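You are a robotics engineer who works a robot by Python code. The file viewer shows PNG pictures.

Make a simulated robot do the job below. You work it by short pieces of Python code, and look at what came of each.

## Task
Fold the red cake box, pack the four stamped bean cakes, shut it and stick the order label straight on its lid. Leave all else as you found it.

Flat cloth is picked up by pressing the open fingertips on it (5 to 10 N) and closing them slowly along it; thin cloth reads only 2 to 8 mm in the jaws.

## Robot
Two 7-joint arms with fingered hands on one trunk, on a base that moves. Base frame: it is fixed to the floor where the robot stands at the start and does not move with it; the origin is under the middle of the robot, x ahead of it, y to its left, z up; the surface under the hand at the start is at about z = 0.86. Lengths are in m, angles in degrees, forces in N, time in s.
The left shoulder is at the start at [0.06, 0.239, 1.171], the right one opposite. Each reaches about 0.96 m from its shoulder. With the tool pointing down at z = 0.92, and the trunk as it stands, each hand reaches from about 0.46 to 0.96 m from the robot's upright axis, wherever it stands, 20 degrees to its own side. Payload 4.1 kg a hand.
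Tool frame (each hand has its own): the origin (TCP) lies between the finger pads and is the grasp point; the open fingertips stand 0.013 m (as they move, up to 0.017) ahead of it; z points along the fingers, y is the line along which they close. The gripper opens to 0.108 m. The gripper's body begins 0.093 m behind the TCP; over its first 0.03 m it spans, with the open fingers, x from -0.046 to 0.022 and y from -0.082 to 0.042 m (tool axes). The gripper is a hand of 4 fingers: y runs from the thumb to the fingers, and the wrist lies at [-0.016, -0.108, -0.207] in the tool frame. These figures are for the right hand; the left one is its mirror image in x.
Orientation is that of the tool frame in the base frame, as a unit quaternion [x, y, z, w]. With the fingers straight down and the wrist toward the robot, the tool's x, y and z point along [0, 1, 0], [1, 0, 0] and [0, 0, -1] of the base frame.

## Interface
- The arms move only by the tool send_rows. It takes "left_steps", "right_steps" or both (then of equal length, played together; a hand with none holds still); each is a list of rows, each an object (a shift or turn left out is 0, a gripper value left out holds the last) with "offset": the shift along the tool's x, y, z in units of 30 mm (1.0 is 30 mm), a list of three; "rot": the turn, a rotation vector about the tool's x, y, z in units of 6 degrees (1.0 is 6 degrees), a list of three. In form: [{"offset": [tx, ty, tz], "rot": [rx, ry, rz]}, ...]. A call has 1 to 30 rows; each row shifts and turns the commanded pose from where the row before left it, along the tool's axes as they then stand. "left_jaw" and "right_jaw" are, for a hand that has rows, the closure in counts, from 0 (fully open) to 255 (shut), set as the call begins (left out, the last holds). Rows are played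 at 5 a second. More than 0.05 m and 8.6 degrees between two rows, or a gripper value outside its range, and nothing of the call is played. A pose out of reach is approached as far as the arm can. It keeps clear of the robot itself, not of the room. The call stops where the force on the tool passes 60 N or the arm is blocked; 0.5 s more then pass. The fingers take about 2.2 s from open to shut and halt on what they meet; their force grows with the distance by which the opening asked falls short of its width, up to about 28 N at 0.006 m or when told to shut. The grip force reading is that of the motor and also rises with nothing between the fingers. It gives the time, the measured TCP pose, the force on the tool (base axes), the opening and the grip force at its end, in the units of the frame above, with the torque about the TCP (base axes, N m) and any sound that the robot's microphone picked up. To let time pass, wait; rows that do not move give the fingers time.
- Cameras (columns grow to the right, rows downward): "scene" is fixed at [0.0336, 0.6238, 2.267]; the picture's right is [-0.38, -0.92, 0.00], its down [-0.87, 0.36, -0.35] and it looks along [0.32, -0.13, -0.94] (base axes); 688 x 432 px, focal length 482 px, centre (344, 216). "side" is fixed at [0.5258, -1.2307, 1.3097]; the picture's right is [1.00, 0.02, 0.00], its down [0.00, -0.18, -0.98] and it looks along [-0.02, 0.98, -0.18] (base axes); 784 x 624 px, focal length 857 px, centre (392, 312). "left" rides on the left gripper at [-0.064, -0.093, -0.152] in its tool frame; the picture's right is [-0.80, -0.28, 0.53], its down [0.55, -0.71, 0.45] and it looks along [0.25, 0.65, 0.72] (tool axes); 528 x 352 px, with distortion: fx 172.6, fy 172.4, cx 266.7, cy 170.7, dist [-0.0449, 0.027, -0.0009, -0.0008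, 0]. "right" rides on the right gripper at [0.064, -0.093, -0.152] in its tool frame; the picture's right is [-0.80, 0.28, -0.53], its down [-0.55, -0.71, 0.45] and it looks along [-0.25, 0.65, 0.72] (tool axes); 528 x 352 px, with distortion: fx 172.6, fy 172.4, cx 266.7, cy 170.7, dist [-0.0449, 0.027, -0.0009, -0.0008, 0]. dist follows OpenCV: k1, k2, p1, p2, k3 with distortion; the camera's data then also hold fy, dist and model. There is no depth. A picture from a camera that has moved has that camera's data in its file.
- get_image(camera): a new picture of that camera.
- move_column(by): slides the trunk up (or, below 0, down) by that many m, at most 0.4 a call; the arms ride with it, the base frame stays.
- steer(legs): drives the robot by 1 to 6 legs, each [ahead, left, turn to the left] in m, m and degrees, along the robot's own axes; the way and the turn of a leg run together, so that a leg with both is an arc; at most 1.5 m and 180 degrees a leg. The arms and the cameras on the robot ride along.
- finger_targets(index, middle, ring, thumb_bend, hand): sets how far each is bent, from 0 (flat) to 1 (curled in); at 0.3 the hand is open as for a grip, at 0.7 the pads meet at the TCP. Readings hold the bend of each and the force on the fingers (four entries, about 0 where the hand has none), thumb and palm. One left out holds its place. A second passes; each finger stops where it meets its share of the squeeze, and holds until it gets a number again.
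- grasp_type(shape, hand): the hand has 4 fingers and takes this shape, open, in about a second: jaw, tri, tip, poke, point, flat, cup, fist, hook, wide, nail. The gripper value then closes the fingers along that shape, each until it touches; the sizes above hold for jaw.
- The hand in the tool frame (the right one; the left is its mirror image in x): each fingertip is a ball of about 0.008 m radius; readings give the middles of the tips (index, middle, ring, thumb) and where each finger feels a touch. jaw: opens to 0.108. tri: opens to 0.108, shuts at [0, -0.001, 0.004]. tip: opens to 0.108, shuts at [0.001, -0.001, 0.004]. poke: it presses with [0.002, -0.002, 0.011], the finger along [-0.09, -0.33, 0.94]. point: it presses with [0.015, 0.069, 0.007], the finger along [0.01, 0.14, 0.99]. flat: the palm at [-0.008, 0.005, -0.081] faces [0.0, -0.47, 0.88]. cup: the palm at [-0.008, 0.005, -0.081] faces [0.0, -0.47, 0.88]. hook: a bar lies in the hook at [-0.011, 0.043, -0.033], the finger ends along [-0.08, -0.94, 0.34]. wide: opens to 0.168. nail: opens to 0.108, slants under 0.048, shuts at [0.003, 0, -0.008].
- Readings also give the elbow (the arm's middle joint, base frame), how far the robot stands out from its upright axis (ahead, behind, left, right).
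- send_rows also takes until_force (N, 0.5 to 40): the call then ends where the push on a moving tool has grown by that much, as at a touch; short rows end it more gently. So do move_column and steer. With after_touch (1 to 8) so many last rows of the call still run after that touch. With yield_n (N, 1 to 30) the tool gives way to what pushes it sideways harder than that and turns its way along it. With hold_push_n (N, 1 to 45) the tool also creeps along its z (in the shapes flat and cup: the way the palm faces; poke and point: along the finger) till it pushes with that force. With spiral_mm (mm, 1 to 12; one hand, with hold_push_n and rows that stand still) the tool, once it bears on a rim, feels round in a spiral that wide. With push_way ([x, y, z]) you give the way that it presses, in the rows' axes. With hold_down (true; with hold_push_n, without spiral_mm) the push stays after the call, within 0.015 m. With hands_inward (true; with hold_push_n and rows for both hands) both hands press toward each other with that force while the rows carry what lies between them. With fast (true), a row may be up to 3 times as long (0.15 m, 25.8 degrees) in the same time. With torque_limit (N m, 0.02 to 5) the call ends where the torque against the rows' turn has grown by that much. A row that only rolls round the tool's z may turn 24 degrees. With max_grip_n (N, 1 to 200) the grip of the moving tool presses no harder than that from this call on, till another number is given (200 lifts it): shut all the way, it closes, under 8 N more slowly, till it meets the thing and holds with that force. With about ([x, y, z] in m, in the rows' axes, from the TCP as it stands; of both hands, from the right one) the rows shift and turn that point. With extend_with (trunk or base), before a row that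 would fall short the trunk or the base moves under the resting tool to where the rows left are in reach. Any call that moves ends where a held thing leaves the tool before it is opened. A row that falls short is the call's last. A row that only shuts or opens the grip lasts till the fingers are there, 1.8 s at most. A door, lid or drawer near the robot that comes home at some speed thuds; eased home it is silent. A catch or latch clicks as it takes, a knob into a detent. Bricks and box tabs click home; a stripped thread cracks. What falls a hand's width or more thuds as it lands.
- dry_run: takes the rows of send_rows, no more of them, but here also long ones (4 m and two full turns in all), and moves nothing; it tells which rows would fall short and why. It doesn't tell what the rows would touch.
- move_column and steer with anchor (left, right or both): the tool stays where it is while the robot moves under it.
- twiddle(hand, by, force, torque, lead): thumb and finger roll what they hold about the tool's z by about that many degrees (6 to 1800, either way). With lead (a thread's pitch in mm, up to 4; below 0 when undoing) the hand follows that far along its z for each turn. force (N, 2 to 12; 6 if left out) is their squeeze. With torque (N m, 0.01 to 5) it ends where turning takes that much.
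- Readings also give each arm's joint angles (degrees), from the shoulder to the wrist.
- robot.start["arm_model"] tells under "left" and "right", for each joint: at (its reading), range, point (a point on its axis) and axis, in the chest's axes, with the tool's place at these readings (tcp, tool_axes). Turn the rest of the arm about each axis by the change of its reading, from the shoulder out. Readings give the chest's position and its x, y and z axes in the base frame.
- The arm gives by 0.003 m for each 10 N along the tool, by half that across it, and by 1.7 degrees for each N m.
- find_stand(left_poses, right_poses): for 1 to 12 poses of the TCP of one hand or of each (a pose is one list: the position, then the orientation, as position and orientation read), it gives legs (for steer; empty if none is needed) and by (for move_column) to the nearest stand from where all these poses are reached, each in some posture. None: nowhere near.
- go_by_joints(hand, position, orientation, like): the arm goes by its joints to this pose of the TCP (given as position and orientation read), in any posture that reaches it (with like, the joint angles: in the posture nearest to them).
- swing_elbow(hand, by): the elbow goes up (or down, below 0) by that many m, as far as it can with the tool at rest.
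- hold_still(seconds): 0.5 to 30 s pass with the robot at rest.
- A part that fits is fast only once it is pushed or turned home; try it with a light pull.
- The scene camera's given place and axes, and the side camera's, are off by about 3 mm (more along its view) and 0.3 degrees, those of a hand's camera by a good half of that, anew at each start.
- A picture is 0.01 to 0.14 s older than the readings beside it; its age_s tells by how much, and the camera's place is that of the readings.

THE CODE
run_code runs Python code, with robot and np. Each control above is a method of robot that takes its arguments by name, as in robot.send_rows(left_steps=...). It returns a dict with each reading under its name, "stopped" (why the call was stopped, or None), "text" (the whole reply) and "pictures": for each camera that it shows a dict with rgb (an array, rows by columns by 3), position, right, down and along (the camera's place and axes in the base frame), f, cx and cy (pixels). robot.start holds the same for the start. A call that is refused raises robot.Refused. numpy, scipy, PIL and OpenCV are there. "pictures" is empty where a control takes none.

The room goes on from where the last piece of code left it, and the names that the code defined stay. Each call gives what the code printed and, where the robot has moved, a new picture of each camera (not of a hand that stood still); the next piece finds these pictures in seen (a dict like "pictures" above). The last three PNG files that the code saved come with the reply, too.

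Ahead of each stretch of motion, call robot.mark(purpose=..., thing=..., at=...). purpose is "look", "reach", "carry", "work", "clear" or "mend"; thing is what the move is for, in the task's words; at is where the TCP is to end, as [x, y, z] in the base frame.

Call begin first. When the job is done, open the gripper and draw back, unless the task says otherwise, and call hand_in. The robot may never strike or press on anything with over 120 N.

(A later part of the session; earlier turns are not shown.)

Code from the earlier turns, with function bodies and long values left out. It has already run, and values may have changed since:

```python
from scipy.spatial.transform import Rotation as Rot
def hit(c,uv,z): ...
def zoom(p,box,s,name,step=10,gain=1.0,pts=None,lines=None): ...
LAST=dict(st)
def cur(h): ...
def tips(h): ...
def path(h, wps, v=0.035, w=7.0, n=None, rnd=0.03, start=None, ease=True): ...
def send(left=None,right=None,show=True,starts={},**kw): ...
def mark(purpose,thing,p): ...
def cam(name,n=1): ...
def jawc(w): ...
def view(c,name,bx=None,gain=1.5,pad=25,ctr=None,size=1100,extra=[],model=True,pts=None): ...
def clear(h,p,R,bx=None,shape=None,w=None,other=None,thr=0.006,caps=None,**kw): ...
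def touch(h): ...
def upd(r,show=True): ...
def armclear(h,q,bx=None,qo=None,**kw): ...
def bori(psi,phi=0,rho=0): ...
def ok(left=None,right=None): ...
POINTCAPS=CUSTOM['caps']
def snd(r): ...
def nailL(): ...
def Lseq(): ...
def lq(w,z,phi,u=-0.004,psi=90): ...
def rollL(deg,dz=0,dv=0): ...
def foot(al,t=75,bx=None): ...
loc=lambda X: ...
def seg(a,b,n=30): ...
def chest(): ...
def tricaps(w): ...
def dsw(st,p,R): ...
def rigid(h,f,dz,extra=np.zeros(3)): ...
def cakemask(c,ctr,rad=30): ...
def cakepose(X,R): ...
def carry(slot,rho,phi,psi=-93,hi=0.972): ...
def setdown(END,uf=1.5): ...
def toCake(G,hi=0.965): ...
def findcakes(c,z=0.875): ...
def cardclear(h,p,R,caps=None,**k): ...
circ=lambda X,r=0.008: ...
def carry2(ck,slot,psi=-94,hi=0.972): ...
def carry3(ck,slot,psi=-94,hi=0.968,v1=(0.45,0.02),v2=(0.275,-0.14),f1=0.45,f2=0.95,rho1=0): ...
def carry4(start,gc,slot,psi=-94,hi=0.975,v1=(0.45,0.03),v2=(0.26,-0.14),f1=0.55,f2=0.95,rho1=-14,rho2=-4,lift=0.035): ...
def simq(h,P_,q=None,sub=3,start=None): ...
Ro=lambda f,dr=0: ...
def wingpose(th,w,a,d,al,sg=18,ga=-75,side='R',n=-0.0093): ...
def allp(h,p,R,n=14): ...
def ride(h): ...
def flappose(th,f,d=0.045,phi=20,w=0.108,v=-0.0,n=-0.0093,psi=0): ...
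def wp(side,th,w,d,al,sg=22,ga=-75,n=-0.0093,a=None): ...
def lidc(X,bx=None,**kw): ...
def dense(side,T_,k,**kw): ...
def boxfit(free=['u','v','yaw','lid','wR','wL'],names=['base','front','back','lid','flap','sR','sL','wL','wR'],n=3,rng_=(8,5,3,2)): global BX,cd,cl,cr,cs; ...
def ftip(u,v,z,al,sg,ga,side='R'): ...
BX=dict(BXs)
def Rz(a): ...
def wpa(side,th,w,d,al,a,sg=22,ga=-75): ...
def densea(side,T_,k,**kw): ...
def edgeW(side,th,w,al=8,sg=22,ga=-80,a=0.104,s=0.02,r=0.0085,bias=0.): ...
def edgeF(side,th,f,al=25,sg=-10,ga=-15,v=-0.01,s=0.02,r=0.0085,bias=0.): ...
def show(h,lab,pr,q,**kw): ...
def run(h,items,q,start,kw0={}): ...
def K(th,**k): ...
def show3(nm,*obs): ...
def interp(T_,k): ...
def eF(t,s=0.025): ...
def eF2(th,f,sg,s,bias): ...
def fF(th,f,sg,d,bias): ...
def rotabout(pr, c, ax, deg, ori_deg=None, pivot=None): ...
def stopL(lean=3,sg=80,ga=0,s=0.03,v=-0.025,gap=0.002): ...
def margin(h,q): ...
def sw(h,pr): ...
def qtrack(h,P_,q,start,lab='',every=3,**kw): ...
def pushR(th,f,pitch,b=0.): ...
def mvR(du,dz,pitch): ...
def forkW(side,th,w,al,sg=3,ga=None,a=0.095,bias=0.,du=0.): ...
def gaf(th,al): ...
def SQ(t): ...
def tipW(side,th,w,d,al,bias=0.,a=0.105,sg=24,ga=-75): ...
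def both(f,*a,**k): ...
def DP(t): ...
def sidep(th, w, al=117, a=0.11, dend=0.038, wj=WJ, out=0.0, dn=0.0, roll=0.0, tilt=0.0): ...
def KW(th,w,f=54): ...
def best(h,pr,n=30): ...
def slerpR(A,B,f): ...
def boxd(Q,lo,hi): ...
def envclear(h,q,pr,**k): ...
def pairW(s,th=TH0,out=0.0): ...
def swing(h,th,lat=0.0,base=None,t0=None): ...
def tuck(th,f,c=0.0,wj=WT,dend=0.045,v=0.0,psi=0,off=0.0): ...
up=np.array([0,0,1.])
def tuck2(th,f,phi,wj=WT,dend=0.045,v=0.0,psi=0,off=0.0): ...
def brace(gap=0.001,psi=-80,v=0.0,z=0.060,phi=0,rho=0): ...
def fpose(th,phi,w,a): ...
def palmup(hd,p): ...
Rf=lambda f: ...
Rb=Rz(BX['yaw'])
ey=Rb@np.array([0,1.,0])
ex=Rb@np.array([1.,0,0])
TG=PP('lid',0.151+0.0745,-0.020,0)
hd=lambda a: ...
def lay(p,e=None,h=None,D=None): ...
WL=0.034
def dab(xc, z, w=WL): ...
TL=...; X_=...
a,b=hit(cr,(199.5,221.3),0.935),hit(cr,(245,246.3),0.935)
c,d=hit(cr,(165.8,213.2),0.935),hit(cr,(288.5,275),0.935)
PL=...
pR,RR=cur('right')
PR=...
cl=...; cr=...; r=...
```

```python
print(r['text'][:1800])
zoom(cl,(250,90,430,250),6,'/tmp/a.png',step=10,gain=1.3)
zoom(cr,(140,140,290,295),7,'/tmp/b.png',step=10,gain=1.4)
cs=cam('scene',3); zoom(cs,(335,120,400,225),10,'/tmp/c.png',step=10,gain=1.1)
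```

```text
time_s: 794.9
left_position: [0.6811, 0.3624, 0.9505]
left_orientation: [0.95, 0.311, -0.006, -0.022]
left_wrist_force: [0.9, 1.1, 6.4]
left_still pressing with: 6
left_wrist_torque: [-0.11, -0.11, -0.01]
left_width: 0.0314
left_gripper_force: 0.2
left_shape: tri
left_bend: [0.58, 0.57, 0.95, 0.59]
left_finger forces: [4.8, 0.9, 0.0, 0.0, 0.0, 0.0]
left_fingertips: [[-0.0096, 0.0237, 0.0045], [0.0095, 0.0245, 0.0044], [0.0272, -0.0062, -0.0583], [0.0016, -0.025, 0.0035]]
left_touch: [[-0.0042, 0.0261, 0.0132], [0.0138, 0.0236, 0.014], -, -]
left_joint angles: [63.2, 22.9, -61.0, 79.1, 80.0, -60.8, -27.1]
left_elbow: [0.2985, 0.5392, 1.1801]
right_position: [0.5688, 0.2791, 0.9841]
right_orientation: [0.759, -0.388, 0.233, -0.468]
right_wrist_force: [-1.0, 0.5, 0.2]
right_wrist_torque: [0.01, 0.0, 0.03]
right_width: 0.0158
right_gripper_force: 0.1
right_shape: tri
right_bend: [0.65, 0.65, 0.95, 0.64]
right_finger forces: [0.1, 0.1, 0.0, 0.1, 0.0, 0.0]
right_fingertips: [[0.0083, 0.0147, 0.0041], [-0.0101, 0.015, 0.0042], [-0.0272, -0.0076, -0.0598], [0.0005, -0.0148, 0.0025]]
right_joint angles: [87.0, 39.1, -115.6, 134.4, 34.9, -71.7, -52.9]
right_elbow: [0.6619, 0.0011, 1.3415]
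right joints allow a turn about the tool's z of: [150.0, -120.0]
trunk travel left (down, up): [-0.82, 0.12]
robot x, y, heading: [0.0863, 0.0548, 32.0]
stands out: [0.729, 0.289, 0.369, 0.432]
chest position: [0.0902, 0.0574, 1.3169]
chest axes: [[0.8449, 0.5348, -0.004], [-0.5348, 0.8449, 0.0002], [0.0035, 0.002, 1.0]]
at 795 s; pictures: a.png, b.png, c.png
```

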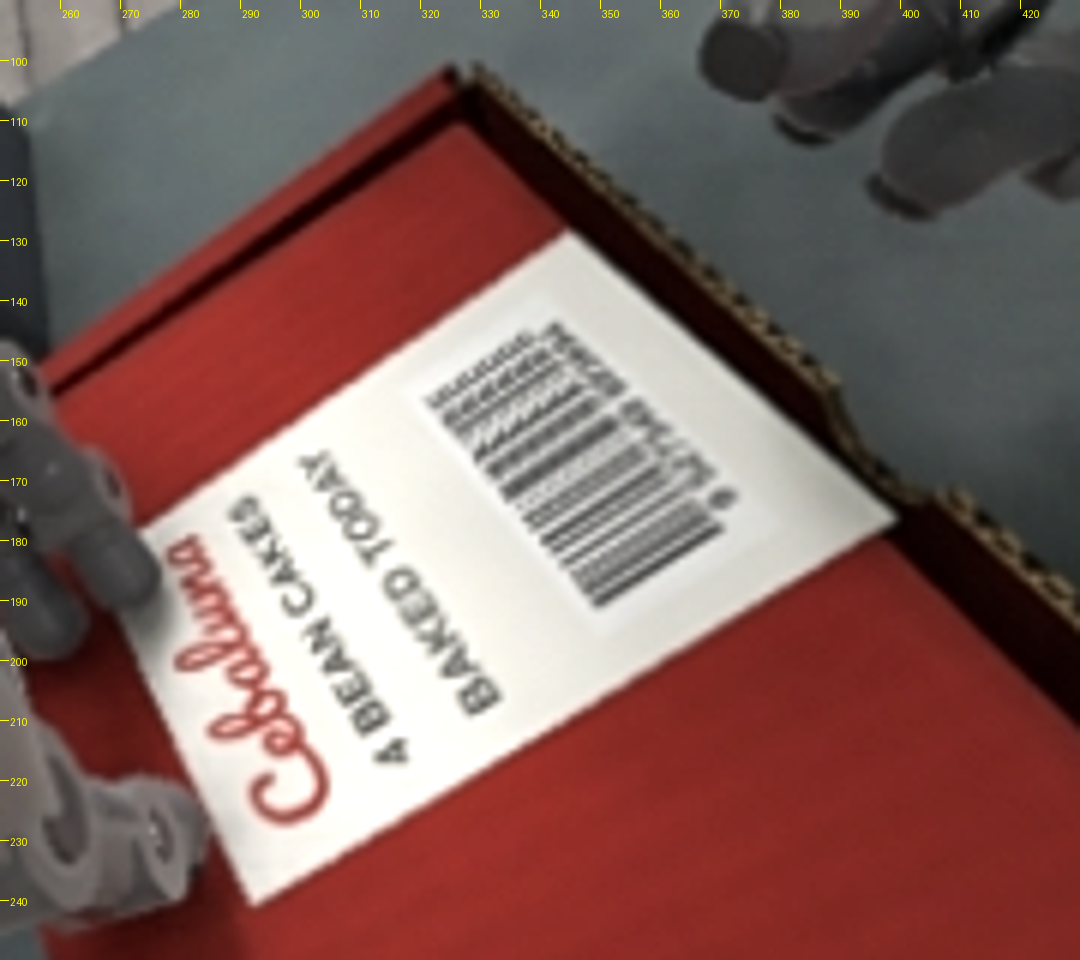

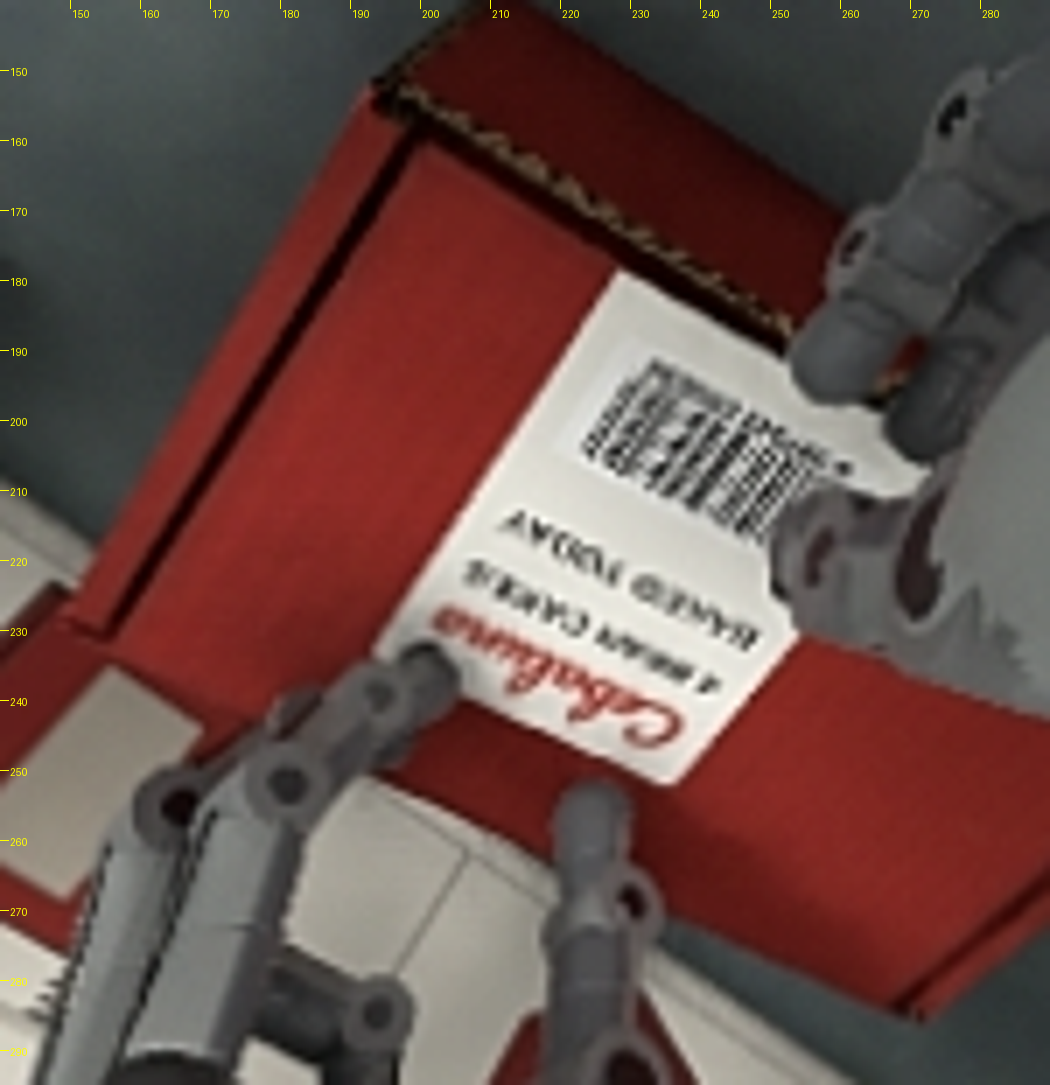

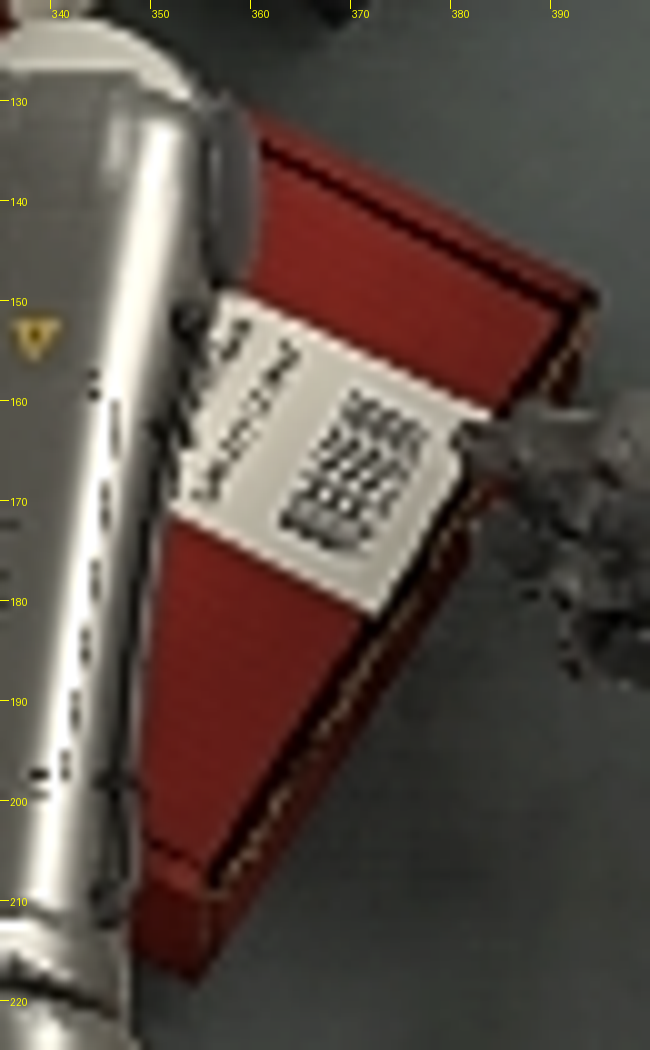

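```python
def labpose(c,q,z=(0.9345,0.932)):
    P=[hit(c,x,zz) for x,zz in q]; return P
A=[hit(cl,(291.7,241.3),0.9345),hit(cl,(400.3,176.5),0.932),hit(cl,(344.8,128),0.932),hit(cl,(326.3,109.6),0.932),hit(cl,(430,211.5),0.932)]
print([((x-TG)@Rb).round(4)[:2] for x in A]); print('left edge',hd(A[0]-A[1]),'near edge',hd(A[1]-A[2])-90,'lid front',hd(A[4]-A[3])-90)
pL,RL=cur('left'); it=tips('left')[0]
def dragp(dx,tilt,yaw):
    Q=Rot.from_rotvec(up*np.radians(yaw)).as_matrix()@Rot.from_rotvec(-ey*np.radians(tilt)).as_matrix()
    return (it+ex*dx+Q@(pL-it),Q@RL)
PL=[dragp(0,2,0),dragp(0.001,4,0)]+[dragp(0.001+0.0033*k,4,-0.4*k) for k in range(1,6)]
mark('mend','the order label',PL[-1][0]); r=send(PL,hold_push_n=3); snd(r)
print(((tips('left')-TG)@Rb).round(4),[None if t is None else ((t-TG)@Rb).round(4) for t in touch('left')])
cr=cam('right',2); cd=cam('side',2); cl=cam('left',2)
view(cr,'/tmp/a.png',ctr=X_,model=False,extra=[TL],gain=1.2,pad=40,size=900); view(cd,'/tmp/b.png',ctr=X_,model=False,extra=[TL],gain=1.2,size=1000); view(cl,'/tmp/c.png',ctr=X_,model=False,extra=[TL],gain=1.0,pad=40,size=900)
```

```text
[array([0.0341, 0.0374]), array([-0.0821,  0.0326]), array([-0.0784, -0.0457]), array([-0.0787, -0.0875]), array([-0.0785,  0.0659])]
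left edge 16.594931313022137 near edge 16.893983551022814 lid front 14.113994400459248
t 796.8 stopped: None
  > left joints allow a turn about the tool's z of: [40.0, -100.0]
l p [ 0.2904 -0.3738  0.9504] ang [-78.   -2.6   3.9] F [-1.   0.3  3.2] w 0.032 ff [2.8, 0.0, 0.1, 0.0, 0.0, 0.0] q [ 64  22 -61  77  79 -60 -31] elb [-0.01 -0.08  1.18]
r p [ 0.1376 -0.4134  0.9844] ang [-166.2  -63.1   -0.5] F [-0.1  0.4  0.8] w 0.0158 ff [0.0, 0.0, 0.1, 0.0, 0.0, 0.1] q [  87   39 -116  134   35  -72  -53] elb [ 0.12 -0.71  1.34]
[] None None
[[ 0.0454 -0.026   0.0093]
 [ 0.064  -0.0266  0.01  ]
 [ 0.0783  0.0007  0.0751]
 [ 0.0578  0.0231  0.0127]] [array([ 0.0415, -0.0261,  0.    ]), None, None, None]
/tmp/a.png box (135, 149, 309, 321) scale 5.0
/tmp/b.png box (409, 303, 534, 391) scale 8.0
/tmp/c.png box (205, 60, 442, 282) scale 4.0
at 797 s; pictures: scene, left, side, a.png, b.png, c.png
```

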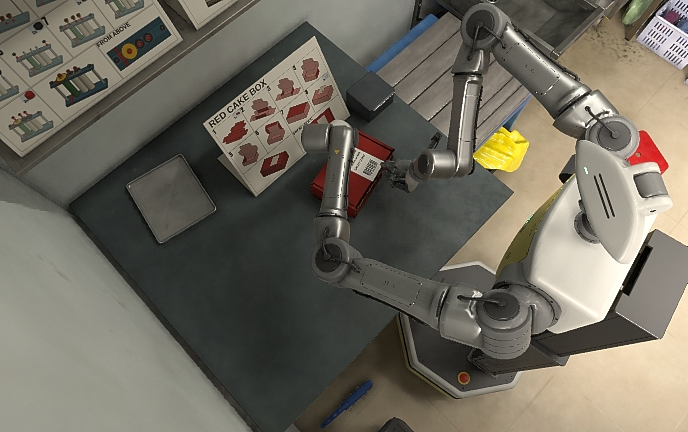

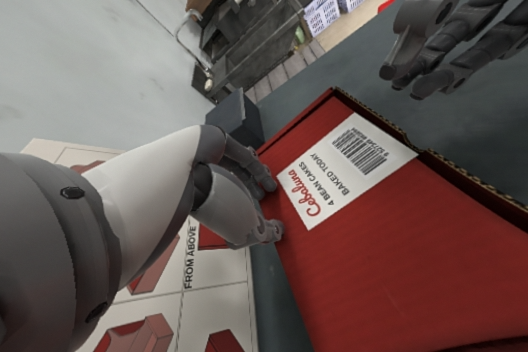

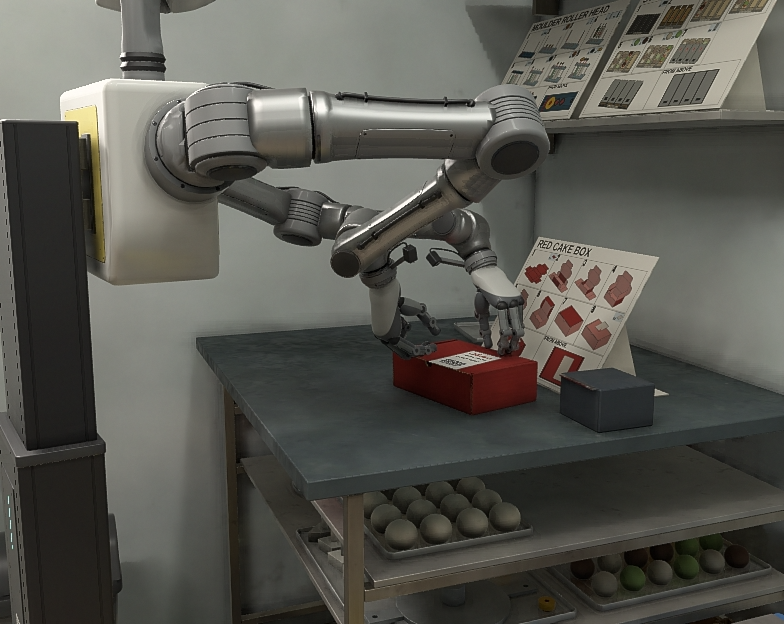

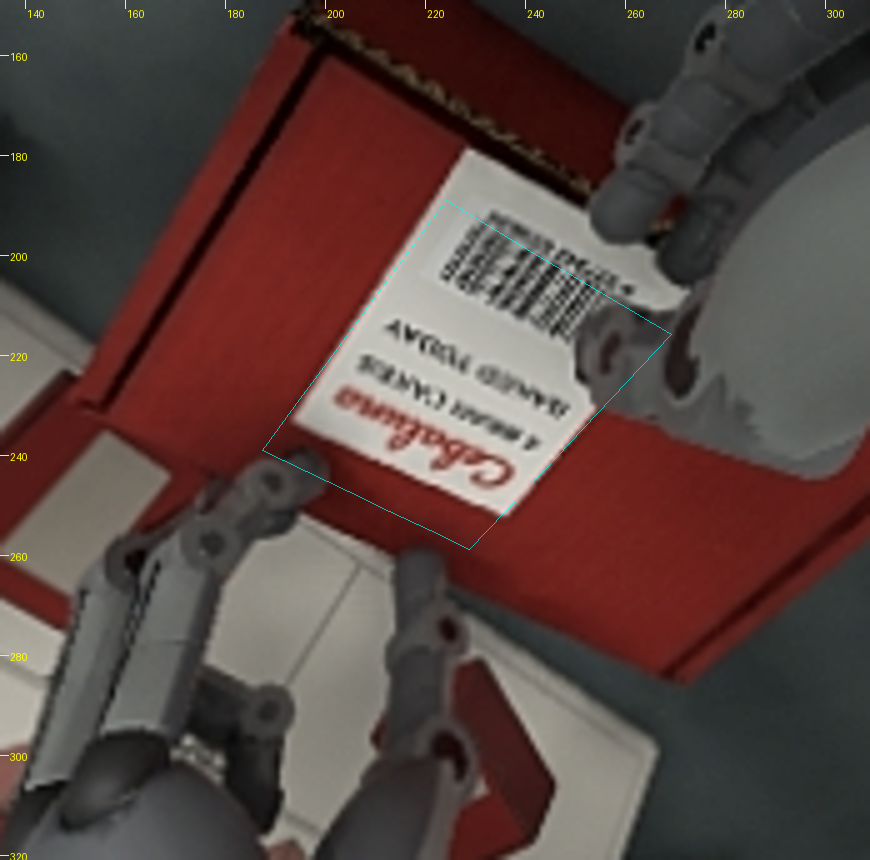

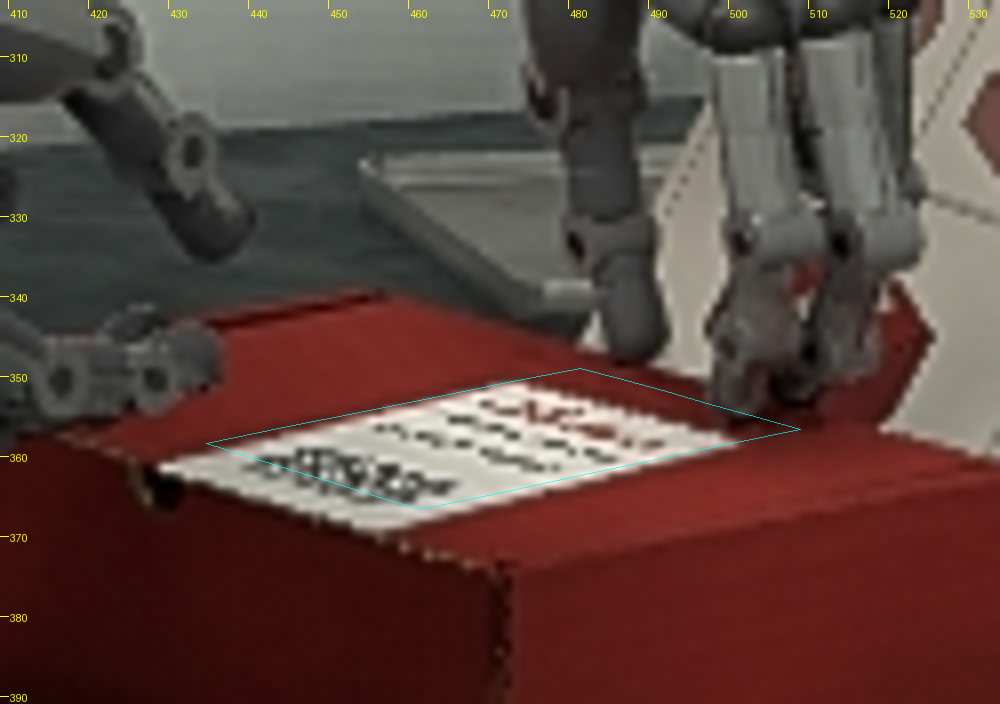

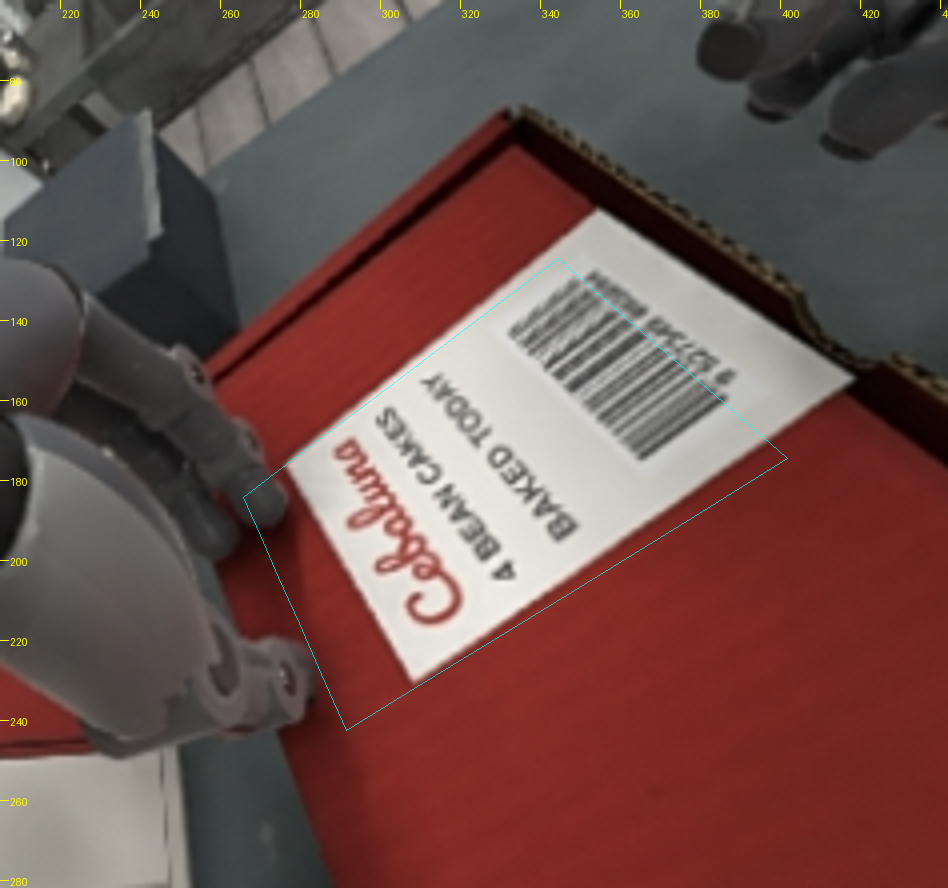

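```python
tt=np.array(LAST['left_fingertips'][3])
def thumbL(x,y,z,phi=-35,yaw=0):
    R=bori(-90+yaw,phi); X=TG+ex*x+ey*y+up*(z+0.008-0.0008+(x-0.03)*0.024); return (X-R@tt,R)
pL,RL=cur('left'); T0=thumbL(0.016,-0.003,0.002)
PL=path('left',[(pL+up*0.012,slerpR(RL,T0[1],0.12)),thumbL(0.018,-0.002,0.012,phi=-31),T0],v=0.015,w=7,rnd=0.01); qL=simq('left',PL)
for i,x in enumerate(PL): print(i,qL[i][0].round(0),'e%.3f sw%.3f'%(qL[i][1],sw('left',x)),clear('left',*x,caps=tricaps(0.032),thr=0.012),armclear('left',qL[i][0]))
way=[float(a) for a in T0[1].T@(-up)]; print(way)
if ok(PL):
    mark('mend','the order label',thumbL(0.033,-0.001,0)[0]); r=send(PL)
    r=upd(robot.send_rows(left_steps=[{}]*3,hold_push_n=2,push_way=way)); print(((tips('left')[3]-TG)@Rb).round(4),LAST['left_touch'],LAST['left_fingertips'][3])
    cr=cam('right',1); view(cr,'/tmp/a.png',ctr=X_,model=False,extra=[TL],gain=1.2,pad=40,size=900)
```

```text
0 [ 65.  22. -62.  76.  79. -61. -30.] e0.000 sw0.659 m3-back 9, i3-lid 6, m3-lid 7, | other palm-t3 119 arm: table 260 box 187(back) other 142 wall 363
1 [ 68.  20. -64.  75.  78. -65. -27.] e0.000 sw0.664 i3-lid 7, m3-lid 8, | other i1-t3 118 arm: table 271 box 198(lid) other 131 wall 377
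2 [ 70.  18. -67.  73.  77. -68. -23.] e0.000 sw0.669 i2-lid 12, i3-lid 1, m2-lid 11, m3-lid 1, | other cam-t2 109 arm: table 278 box 201(lid) other 115 wall 398
3 [ 72.  15. -69.  70.  76. -72. -20.] e0.000 sw0.677 i2-lid 5, i3-lid -5, m2-lid 3, m3-lid -5, | other cam-t2 100 arm: table 277 box 201(lid) other 99 wall 422
4 [ 74.  11. -72.  66.  76. -76. -19.] e0.000 sw0.687 i2-lid -3, i3-lid -7, m1-lid 11, m2-lid -5, m3-lid -8, m1-wR 12, m2-wR 11, | other cam-t2 95 arm: table 274 box 198(lid) other 83 wall 450
5 [ 75.   7. -74.  61.  76. -79. -18.] e0.000 sw0.697 i1-lid 4, i2-lid -8, i3-lid -6, m1-lid -2, m2-lid -9, m3-lid -3, r1-lid 6, r2-lid 7, t3-lid 7, m1-eBR 3, m2-eBR 4, i1-wR 8, i2-wR 9, m1-wR -2, m2-wR -1, m1-sR 5, m2-sR 6, i1-tR 10, i2-tR 11, m1-tR -1, m2-tR 0, i1-iR 10, i2-iR 11, m1-iR -1, m2-iR 0, | other cam-t2 90 arm: table 266 box 189(lid) other 68 wall 477
6 [ 76.   5. -75.  59.  76. -80. -19.] e0.000 sw0.702 i1-lid -4, i2-lid -9, i3-lid 1, m1-lid -11, m2-lid -10, m3-lid 4, r1-lid -2, r2-lid -1, t3-lid 1, m1-eBR -1, m2-eBR -0, i1-wR 2, i2-wR 3, m1-wR -9, m2-wR -8, r1-wR 10, r2-wR 11, i1-sR 12, m1-sR 1, m2-sR 3, i1-tR 5, i2-tR 6, m1-tR -5, m2-tR -4, i1-iR 5, i2-iR 6, m1-iR -5, m2-iR -4, | other cam-t2 86 arm: table 258 box 182(lid) other 62 wall 484
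[0.0, 0.573576436351046, 0.8191520442889919]
t 798.6 stopped: None
  > left joints allow a turn about the tool's z of: [20.0, -60.0]
l p [ 0.2642 -0.4092  0.9511] ang [-75.  -33.7   2. ] F [11.2  2.3 46.8] w 0.0268 ff [19.0, 27.0, 0.0, 0.0, 0.1, 0.0] q [ 76   6 -74  61  74 -80 -17] elb [ 0.02 -0.21  1.23]
r p [ 0.135  -0.4123  0.9842] ang [-166.3  -63.2   -0.4] F [-0.4 -0.2 -0.1] w 0.0158 ff [0.0, 0.0, 0.0, 0.1, 0.0, 0.0] q [  87   39 -116  134   35  -72  -53] elb [ 0.12 -0.71  1.34]
t 799.8 stopped: None
  > left joints allow a turn about the tool's z of: [20.0, -70.0]
l p [ 0.2578 -0.4068  0.967 ] ang [-75.4 -34.4   1.2] F [ 1.7  5.9 27.8] w 0.0405 ff [14.4, 13.7, 0.0, 0.1, 0.0, 0.0] q [ 77   7 -73  63  75 -82 -16] elb [ 0.02 -0.2   1.24]
r p [ 0.1357 -0.4134  0.9846] ang [-166.3  -63.2   -0.4] F [0.3 0.6 0.2] w 0.0158 ff [0.0, 0.1, 0.0, 0.0, 0.0, 0.0] q [  87   39 -116  134   35  -72  -53] elb [ 0.12 -0.71  1.34]
[ 0.0166 -0.0032  0.0428] [[-0.006, 0.0377, 0.0132], [0.0092, 0.0418, 0.0099], None, None] [0.0016, -0.025, 0.0035]
/tmp/a.png box (136, 149, 309, 321) scale 5.0
at 800 s; pictures: scene, left, side, a.png
```

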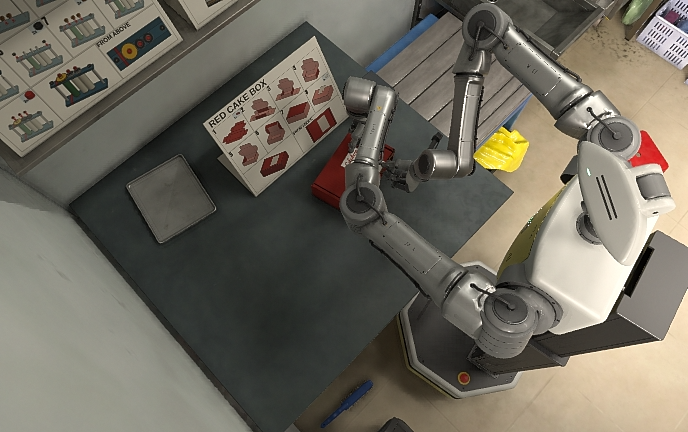

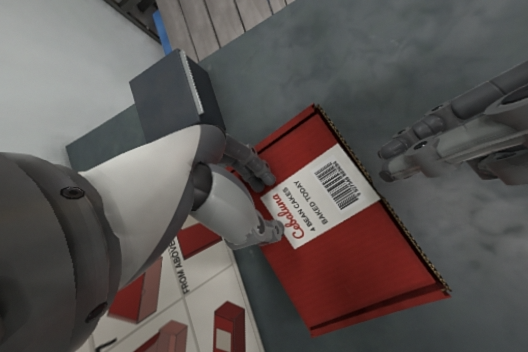

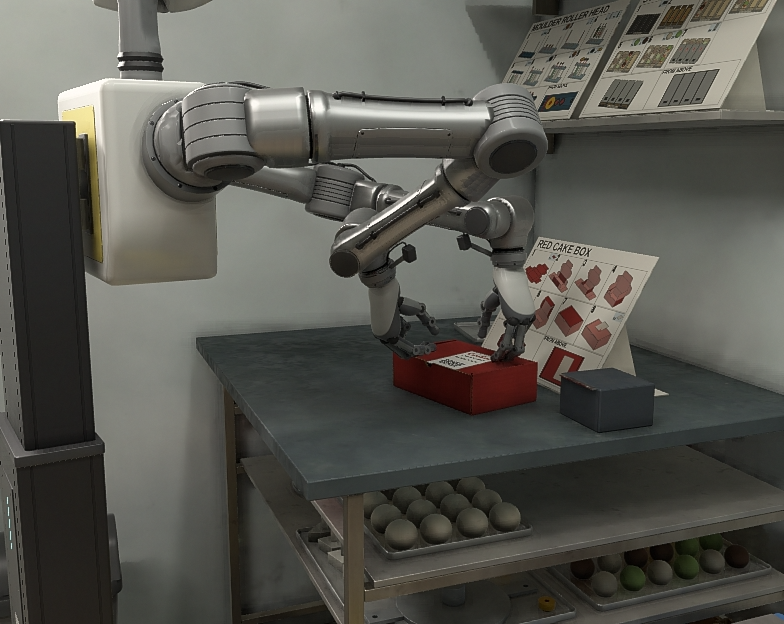

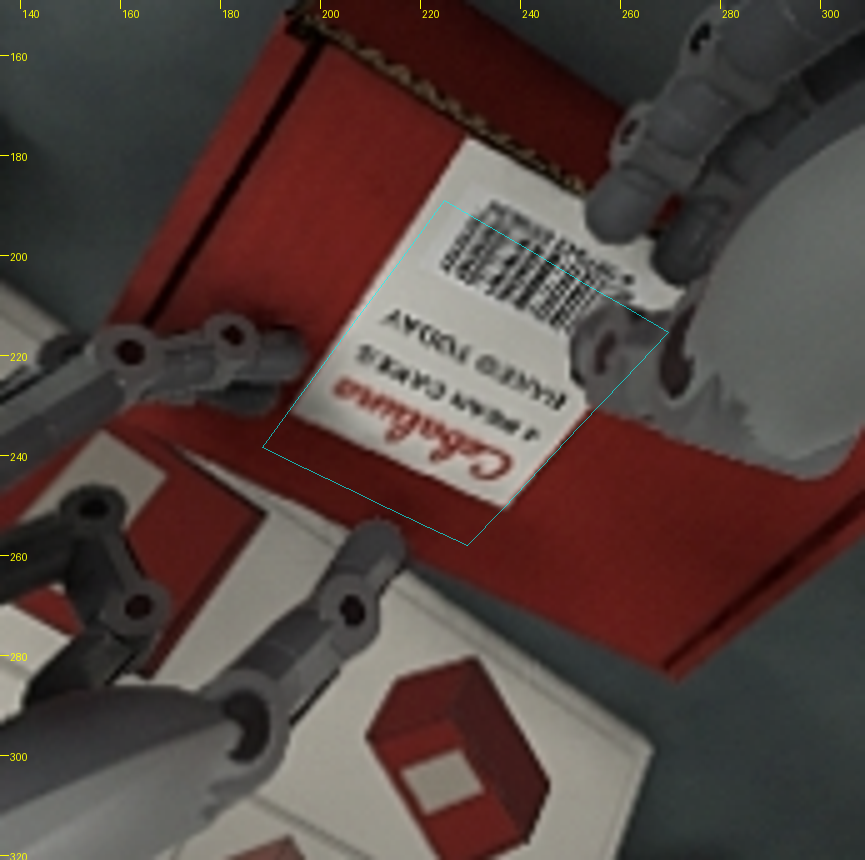

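```python
pL,RL=cur('left'); Rn=bori(-90,-12)
PL=path('left',[(pL+up*0.022,RL),(pL+up*0.04+ey*0.02,Rn)],v=0.012,w=6,rnd=0.01)
bad=[clear('left',*x,caps=tricaps(0.032),thr=0.002).split('|')[0] for x in PL[2:]]; print(bad)
if ok(PL) and not any(b.strip() for b in bad):
    mark('mend','the lid of the box',PL[-1][0]); r=send(PL); snd(r)
    cr=cam('right',2); cd=cam('side',3); cl=cam('left',2); cs=cam('scene',2)
    view(cr,'/tmp/a.png',model=False,extra=[TL],gain=1.3,size=1000); view(cd,'/tmp/b.png',model=False,extra=[TL],gain=1.4,size=1200); view(cl,'/tmp/c.png',model=False,extra=[TL],gain=1.2,size=1000)
```

```text
['', '', '', '', '']
t 802.5 stopped: None
  > left joints allow a turn about the tool's z of: [50.0, -100.0]
l p [ 0.2528 -0.3874  0.9948] ang [-76.1 -12.7  -0.9] F [ 0.1  1.  -1.8] w 0.0318 ff [0.0, 0.0, 0.1, 0.1, 0.1, 0.0] q [ 68  22 -62  83  78 -73 -17] elb [ 0.   -0.09  1.21]
r p [ 0.1366 -0.4144  0.9846] ang [-166.   -63.    -0.5] F [ 0.5 -0.   0.4] w 0.0158 ff [0.0, 0.0, 0.0, 0.1, 0.1, 0.0] q [  87   39 -116  134   35  -72  -53] elb [ 0.12 -0.71  1.34]
[] None None
/tmp/a.png box (123, 112, 353, 309) scale 4.5
/tmp/b.png box (368, 313, 563, 439) scale 6.0
/tmp/c.png box (209, 97, 492, 352) scale 3.5
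at 803 s; pictures: scene, left, side, a.png, b.png, c.png
```

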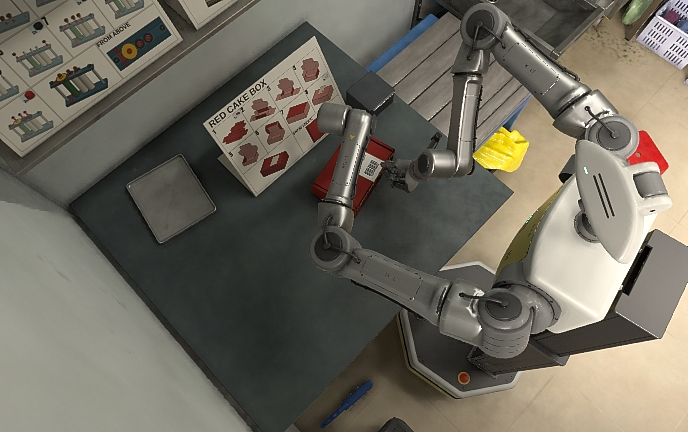

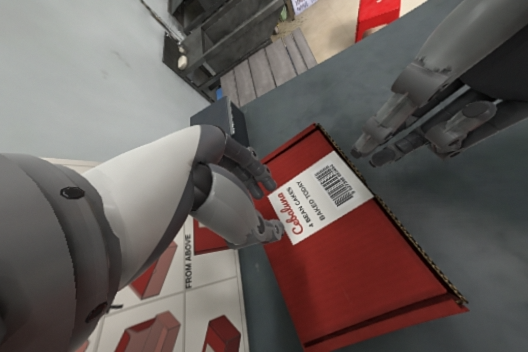

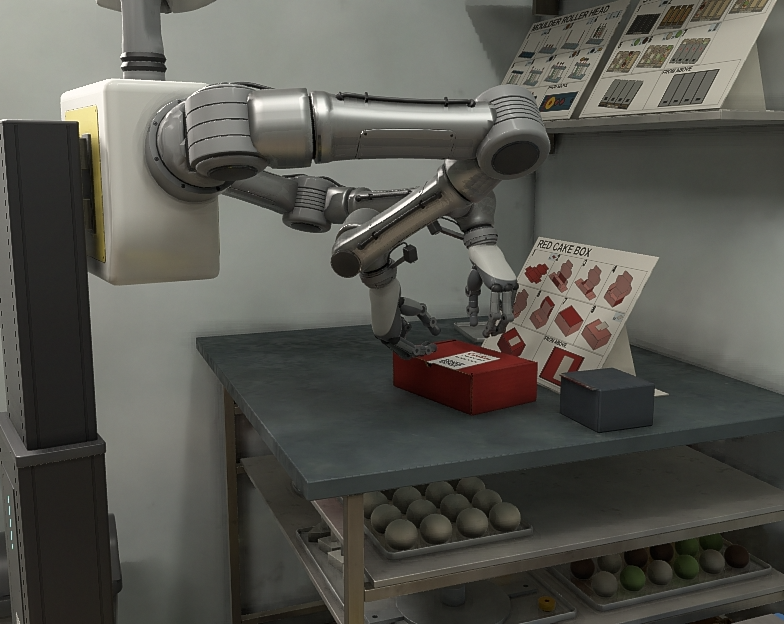

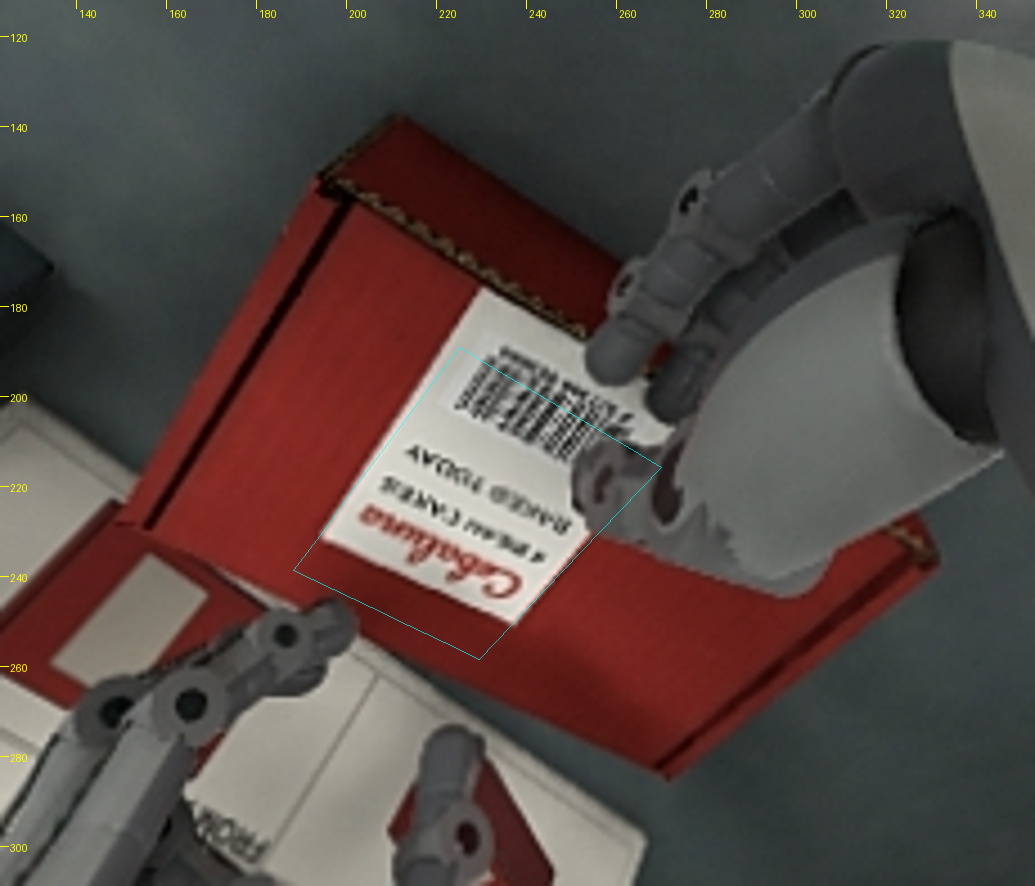

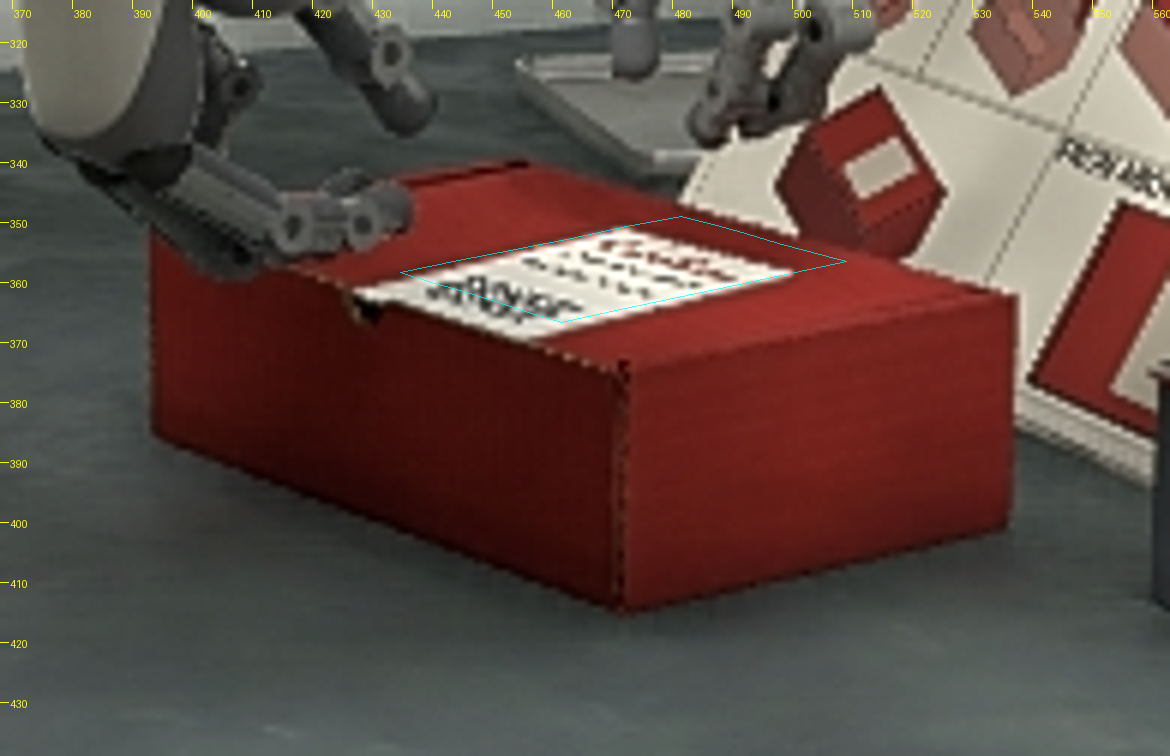

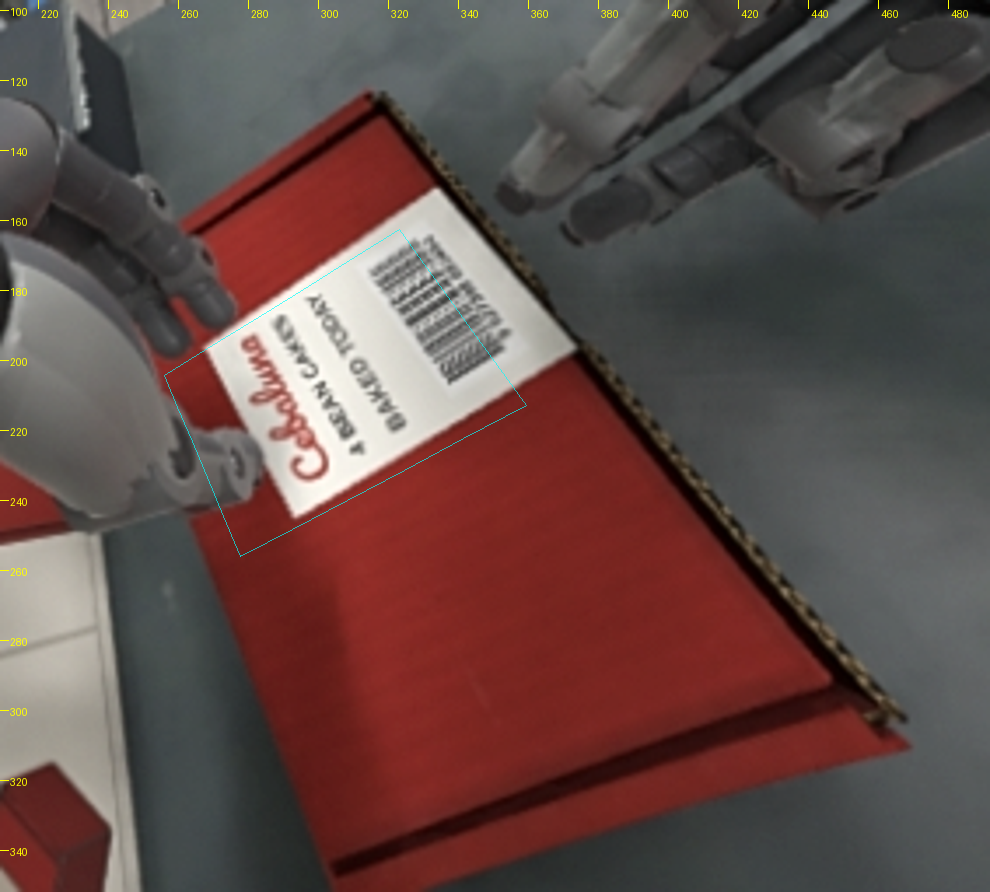

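```python
import linecache
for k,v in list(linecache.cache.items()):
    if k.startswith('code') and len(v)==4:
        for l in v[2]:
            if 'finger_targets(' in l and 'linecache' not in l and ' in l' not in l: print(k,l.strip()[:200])
print(POINTCAPS[:12])
BX0=dict(BX)
boxfit(free=['u','v','yaw'],names=['base','front','back','sR','sL'],n=2,rng_=(3,2))
zoom(cl,(255,110,480,350),5,'/tmp/a.png',step=10,gain=1.3)
```

```text
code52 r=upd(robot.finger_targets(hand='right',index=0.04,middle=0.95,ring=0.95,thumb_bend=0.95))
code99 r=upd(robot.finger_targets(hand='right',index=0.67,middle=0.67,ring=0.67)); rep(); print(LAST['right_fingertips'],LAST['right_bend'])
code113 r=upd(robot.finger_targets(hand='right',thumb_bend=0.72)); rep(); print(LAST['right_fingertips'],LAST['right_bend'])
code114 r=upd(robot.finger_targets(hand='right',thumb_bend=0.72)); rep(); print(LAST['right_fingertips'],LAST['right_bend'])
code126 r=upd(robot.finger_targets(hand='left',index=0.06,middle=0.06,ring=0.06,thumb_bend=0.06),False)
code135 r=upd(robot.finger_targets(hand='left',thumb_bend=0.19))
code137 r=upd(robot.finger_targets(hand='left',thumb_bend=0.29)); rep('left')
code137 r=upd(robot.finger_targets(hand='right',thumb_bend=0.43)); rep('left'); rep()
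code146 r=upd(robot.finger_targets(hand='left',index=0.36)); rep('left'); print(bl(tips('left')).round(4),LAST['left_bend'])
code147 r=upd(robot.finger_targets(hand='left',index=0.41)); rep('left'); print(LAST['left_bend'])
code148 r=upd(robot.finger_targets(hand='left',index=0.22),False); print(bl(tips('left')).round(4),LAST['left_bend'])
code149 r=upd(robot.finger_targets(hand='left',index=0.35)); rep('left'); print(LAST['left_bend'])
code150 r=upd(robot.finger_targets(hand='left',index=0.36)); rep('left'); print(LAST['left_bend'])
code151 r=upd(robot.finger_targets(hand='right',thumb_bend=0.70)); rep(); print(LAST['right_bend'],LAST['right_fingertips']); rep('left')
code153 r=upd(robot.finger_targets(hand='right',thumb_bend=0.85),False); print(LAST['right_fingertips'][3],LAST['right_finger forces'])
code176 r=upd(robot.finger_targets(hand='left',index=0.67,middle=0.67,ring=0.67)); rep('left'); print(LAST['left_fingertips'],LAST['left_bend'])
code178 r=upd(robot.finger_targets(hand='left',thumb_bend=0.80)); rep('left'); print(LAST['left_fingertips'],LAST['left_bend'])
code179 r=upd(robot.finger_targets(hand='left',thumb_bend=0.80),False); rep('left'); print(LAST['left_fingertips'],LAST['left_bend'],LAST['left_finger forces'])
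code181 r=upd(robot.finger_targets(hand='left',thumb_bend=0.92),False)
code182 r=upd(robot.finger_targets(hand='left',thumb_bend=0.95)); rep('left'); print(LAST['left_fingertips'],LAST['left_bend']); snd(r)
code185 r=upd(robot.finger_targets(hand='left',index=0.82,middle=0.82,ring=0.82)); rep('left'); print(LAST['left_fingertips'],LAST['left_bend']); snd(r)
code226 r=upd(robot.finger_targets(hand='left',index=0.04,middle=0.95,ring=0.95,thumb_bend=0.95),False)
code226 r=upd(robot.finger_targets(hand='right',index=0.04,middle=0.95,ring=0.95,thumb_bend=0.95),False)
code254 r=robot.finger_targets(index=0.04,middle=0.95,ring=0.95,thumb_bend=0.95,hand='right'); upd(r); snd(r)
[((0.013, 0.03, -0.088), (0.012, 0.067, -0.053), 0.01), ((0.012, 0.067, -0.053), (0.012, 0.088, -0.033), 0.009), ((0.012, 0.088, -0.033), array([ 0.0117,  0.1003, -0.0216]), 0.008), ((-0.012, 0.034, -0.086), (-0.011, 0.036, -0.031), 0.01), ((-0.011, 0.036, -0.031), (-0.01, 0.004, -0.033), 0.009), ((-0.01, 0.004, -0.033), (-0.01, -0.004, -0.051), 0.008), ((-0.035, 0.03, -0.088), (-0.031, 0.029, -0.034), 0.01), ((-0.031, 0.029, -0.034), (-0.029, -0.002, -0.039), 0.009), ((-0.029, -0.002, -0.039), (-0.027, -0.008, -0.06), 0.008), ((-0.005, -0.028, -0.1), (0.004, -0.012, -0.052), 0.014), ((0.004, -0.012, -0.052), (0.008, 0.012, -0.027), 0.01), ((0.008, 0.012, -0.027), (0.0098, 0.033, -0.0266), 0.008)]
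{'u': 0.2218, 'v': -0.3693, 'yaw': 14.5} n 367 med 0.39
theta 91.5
at 803 s; pictures: a.png
```

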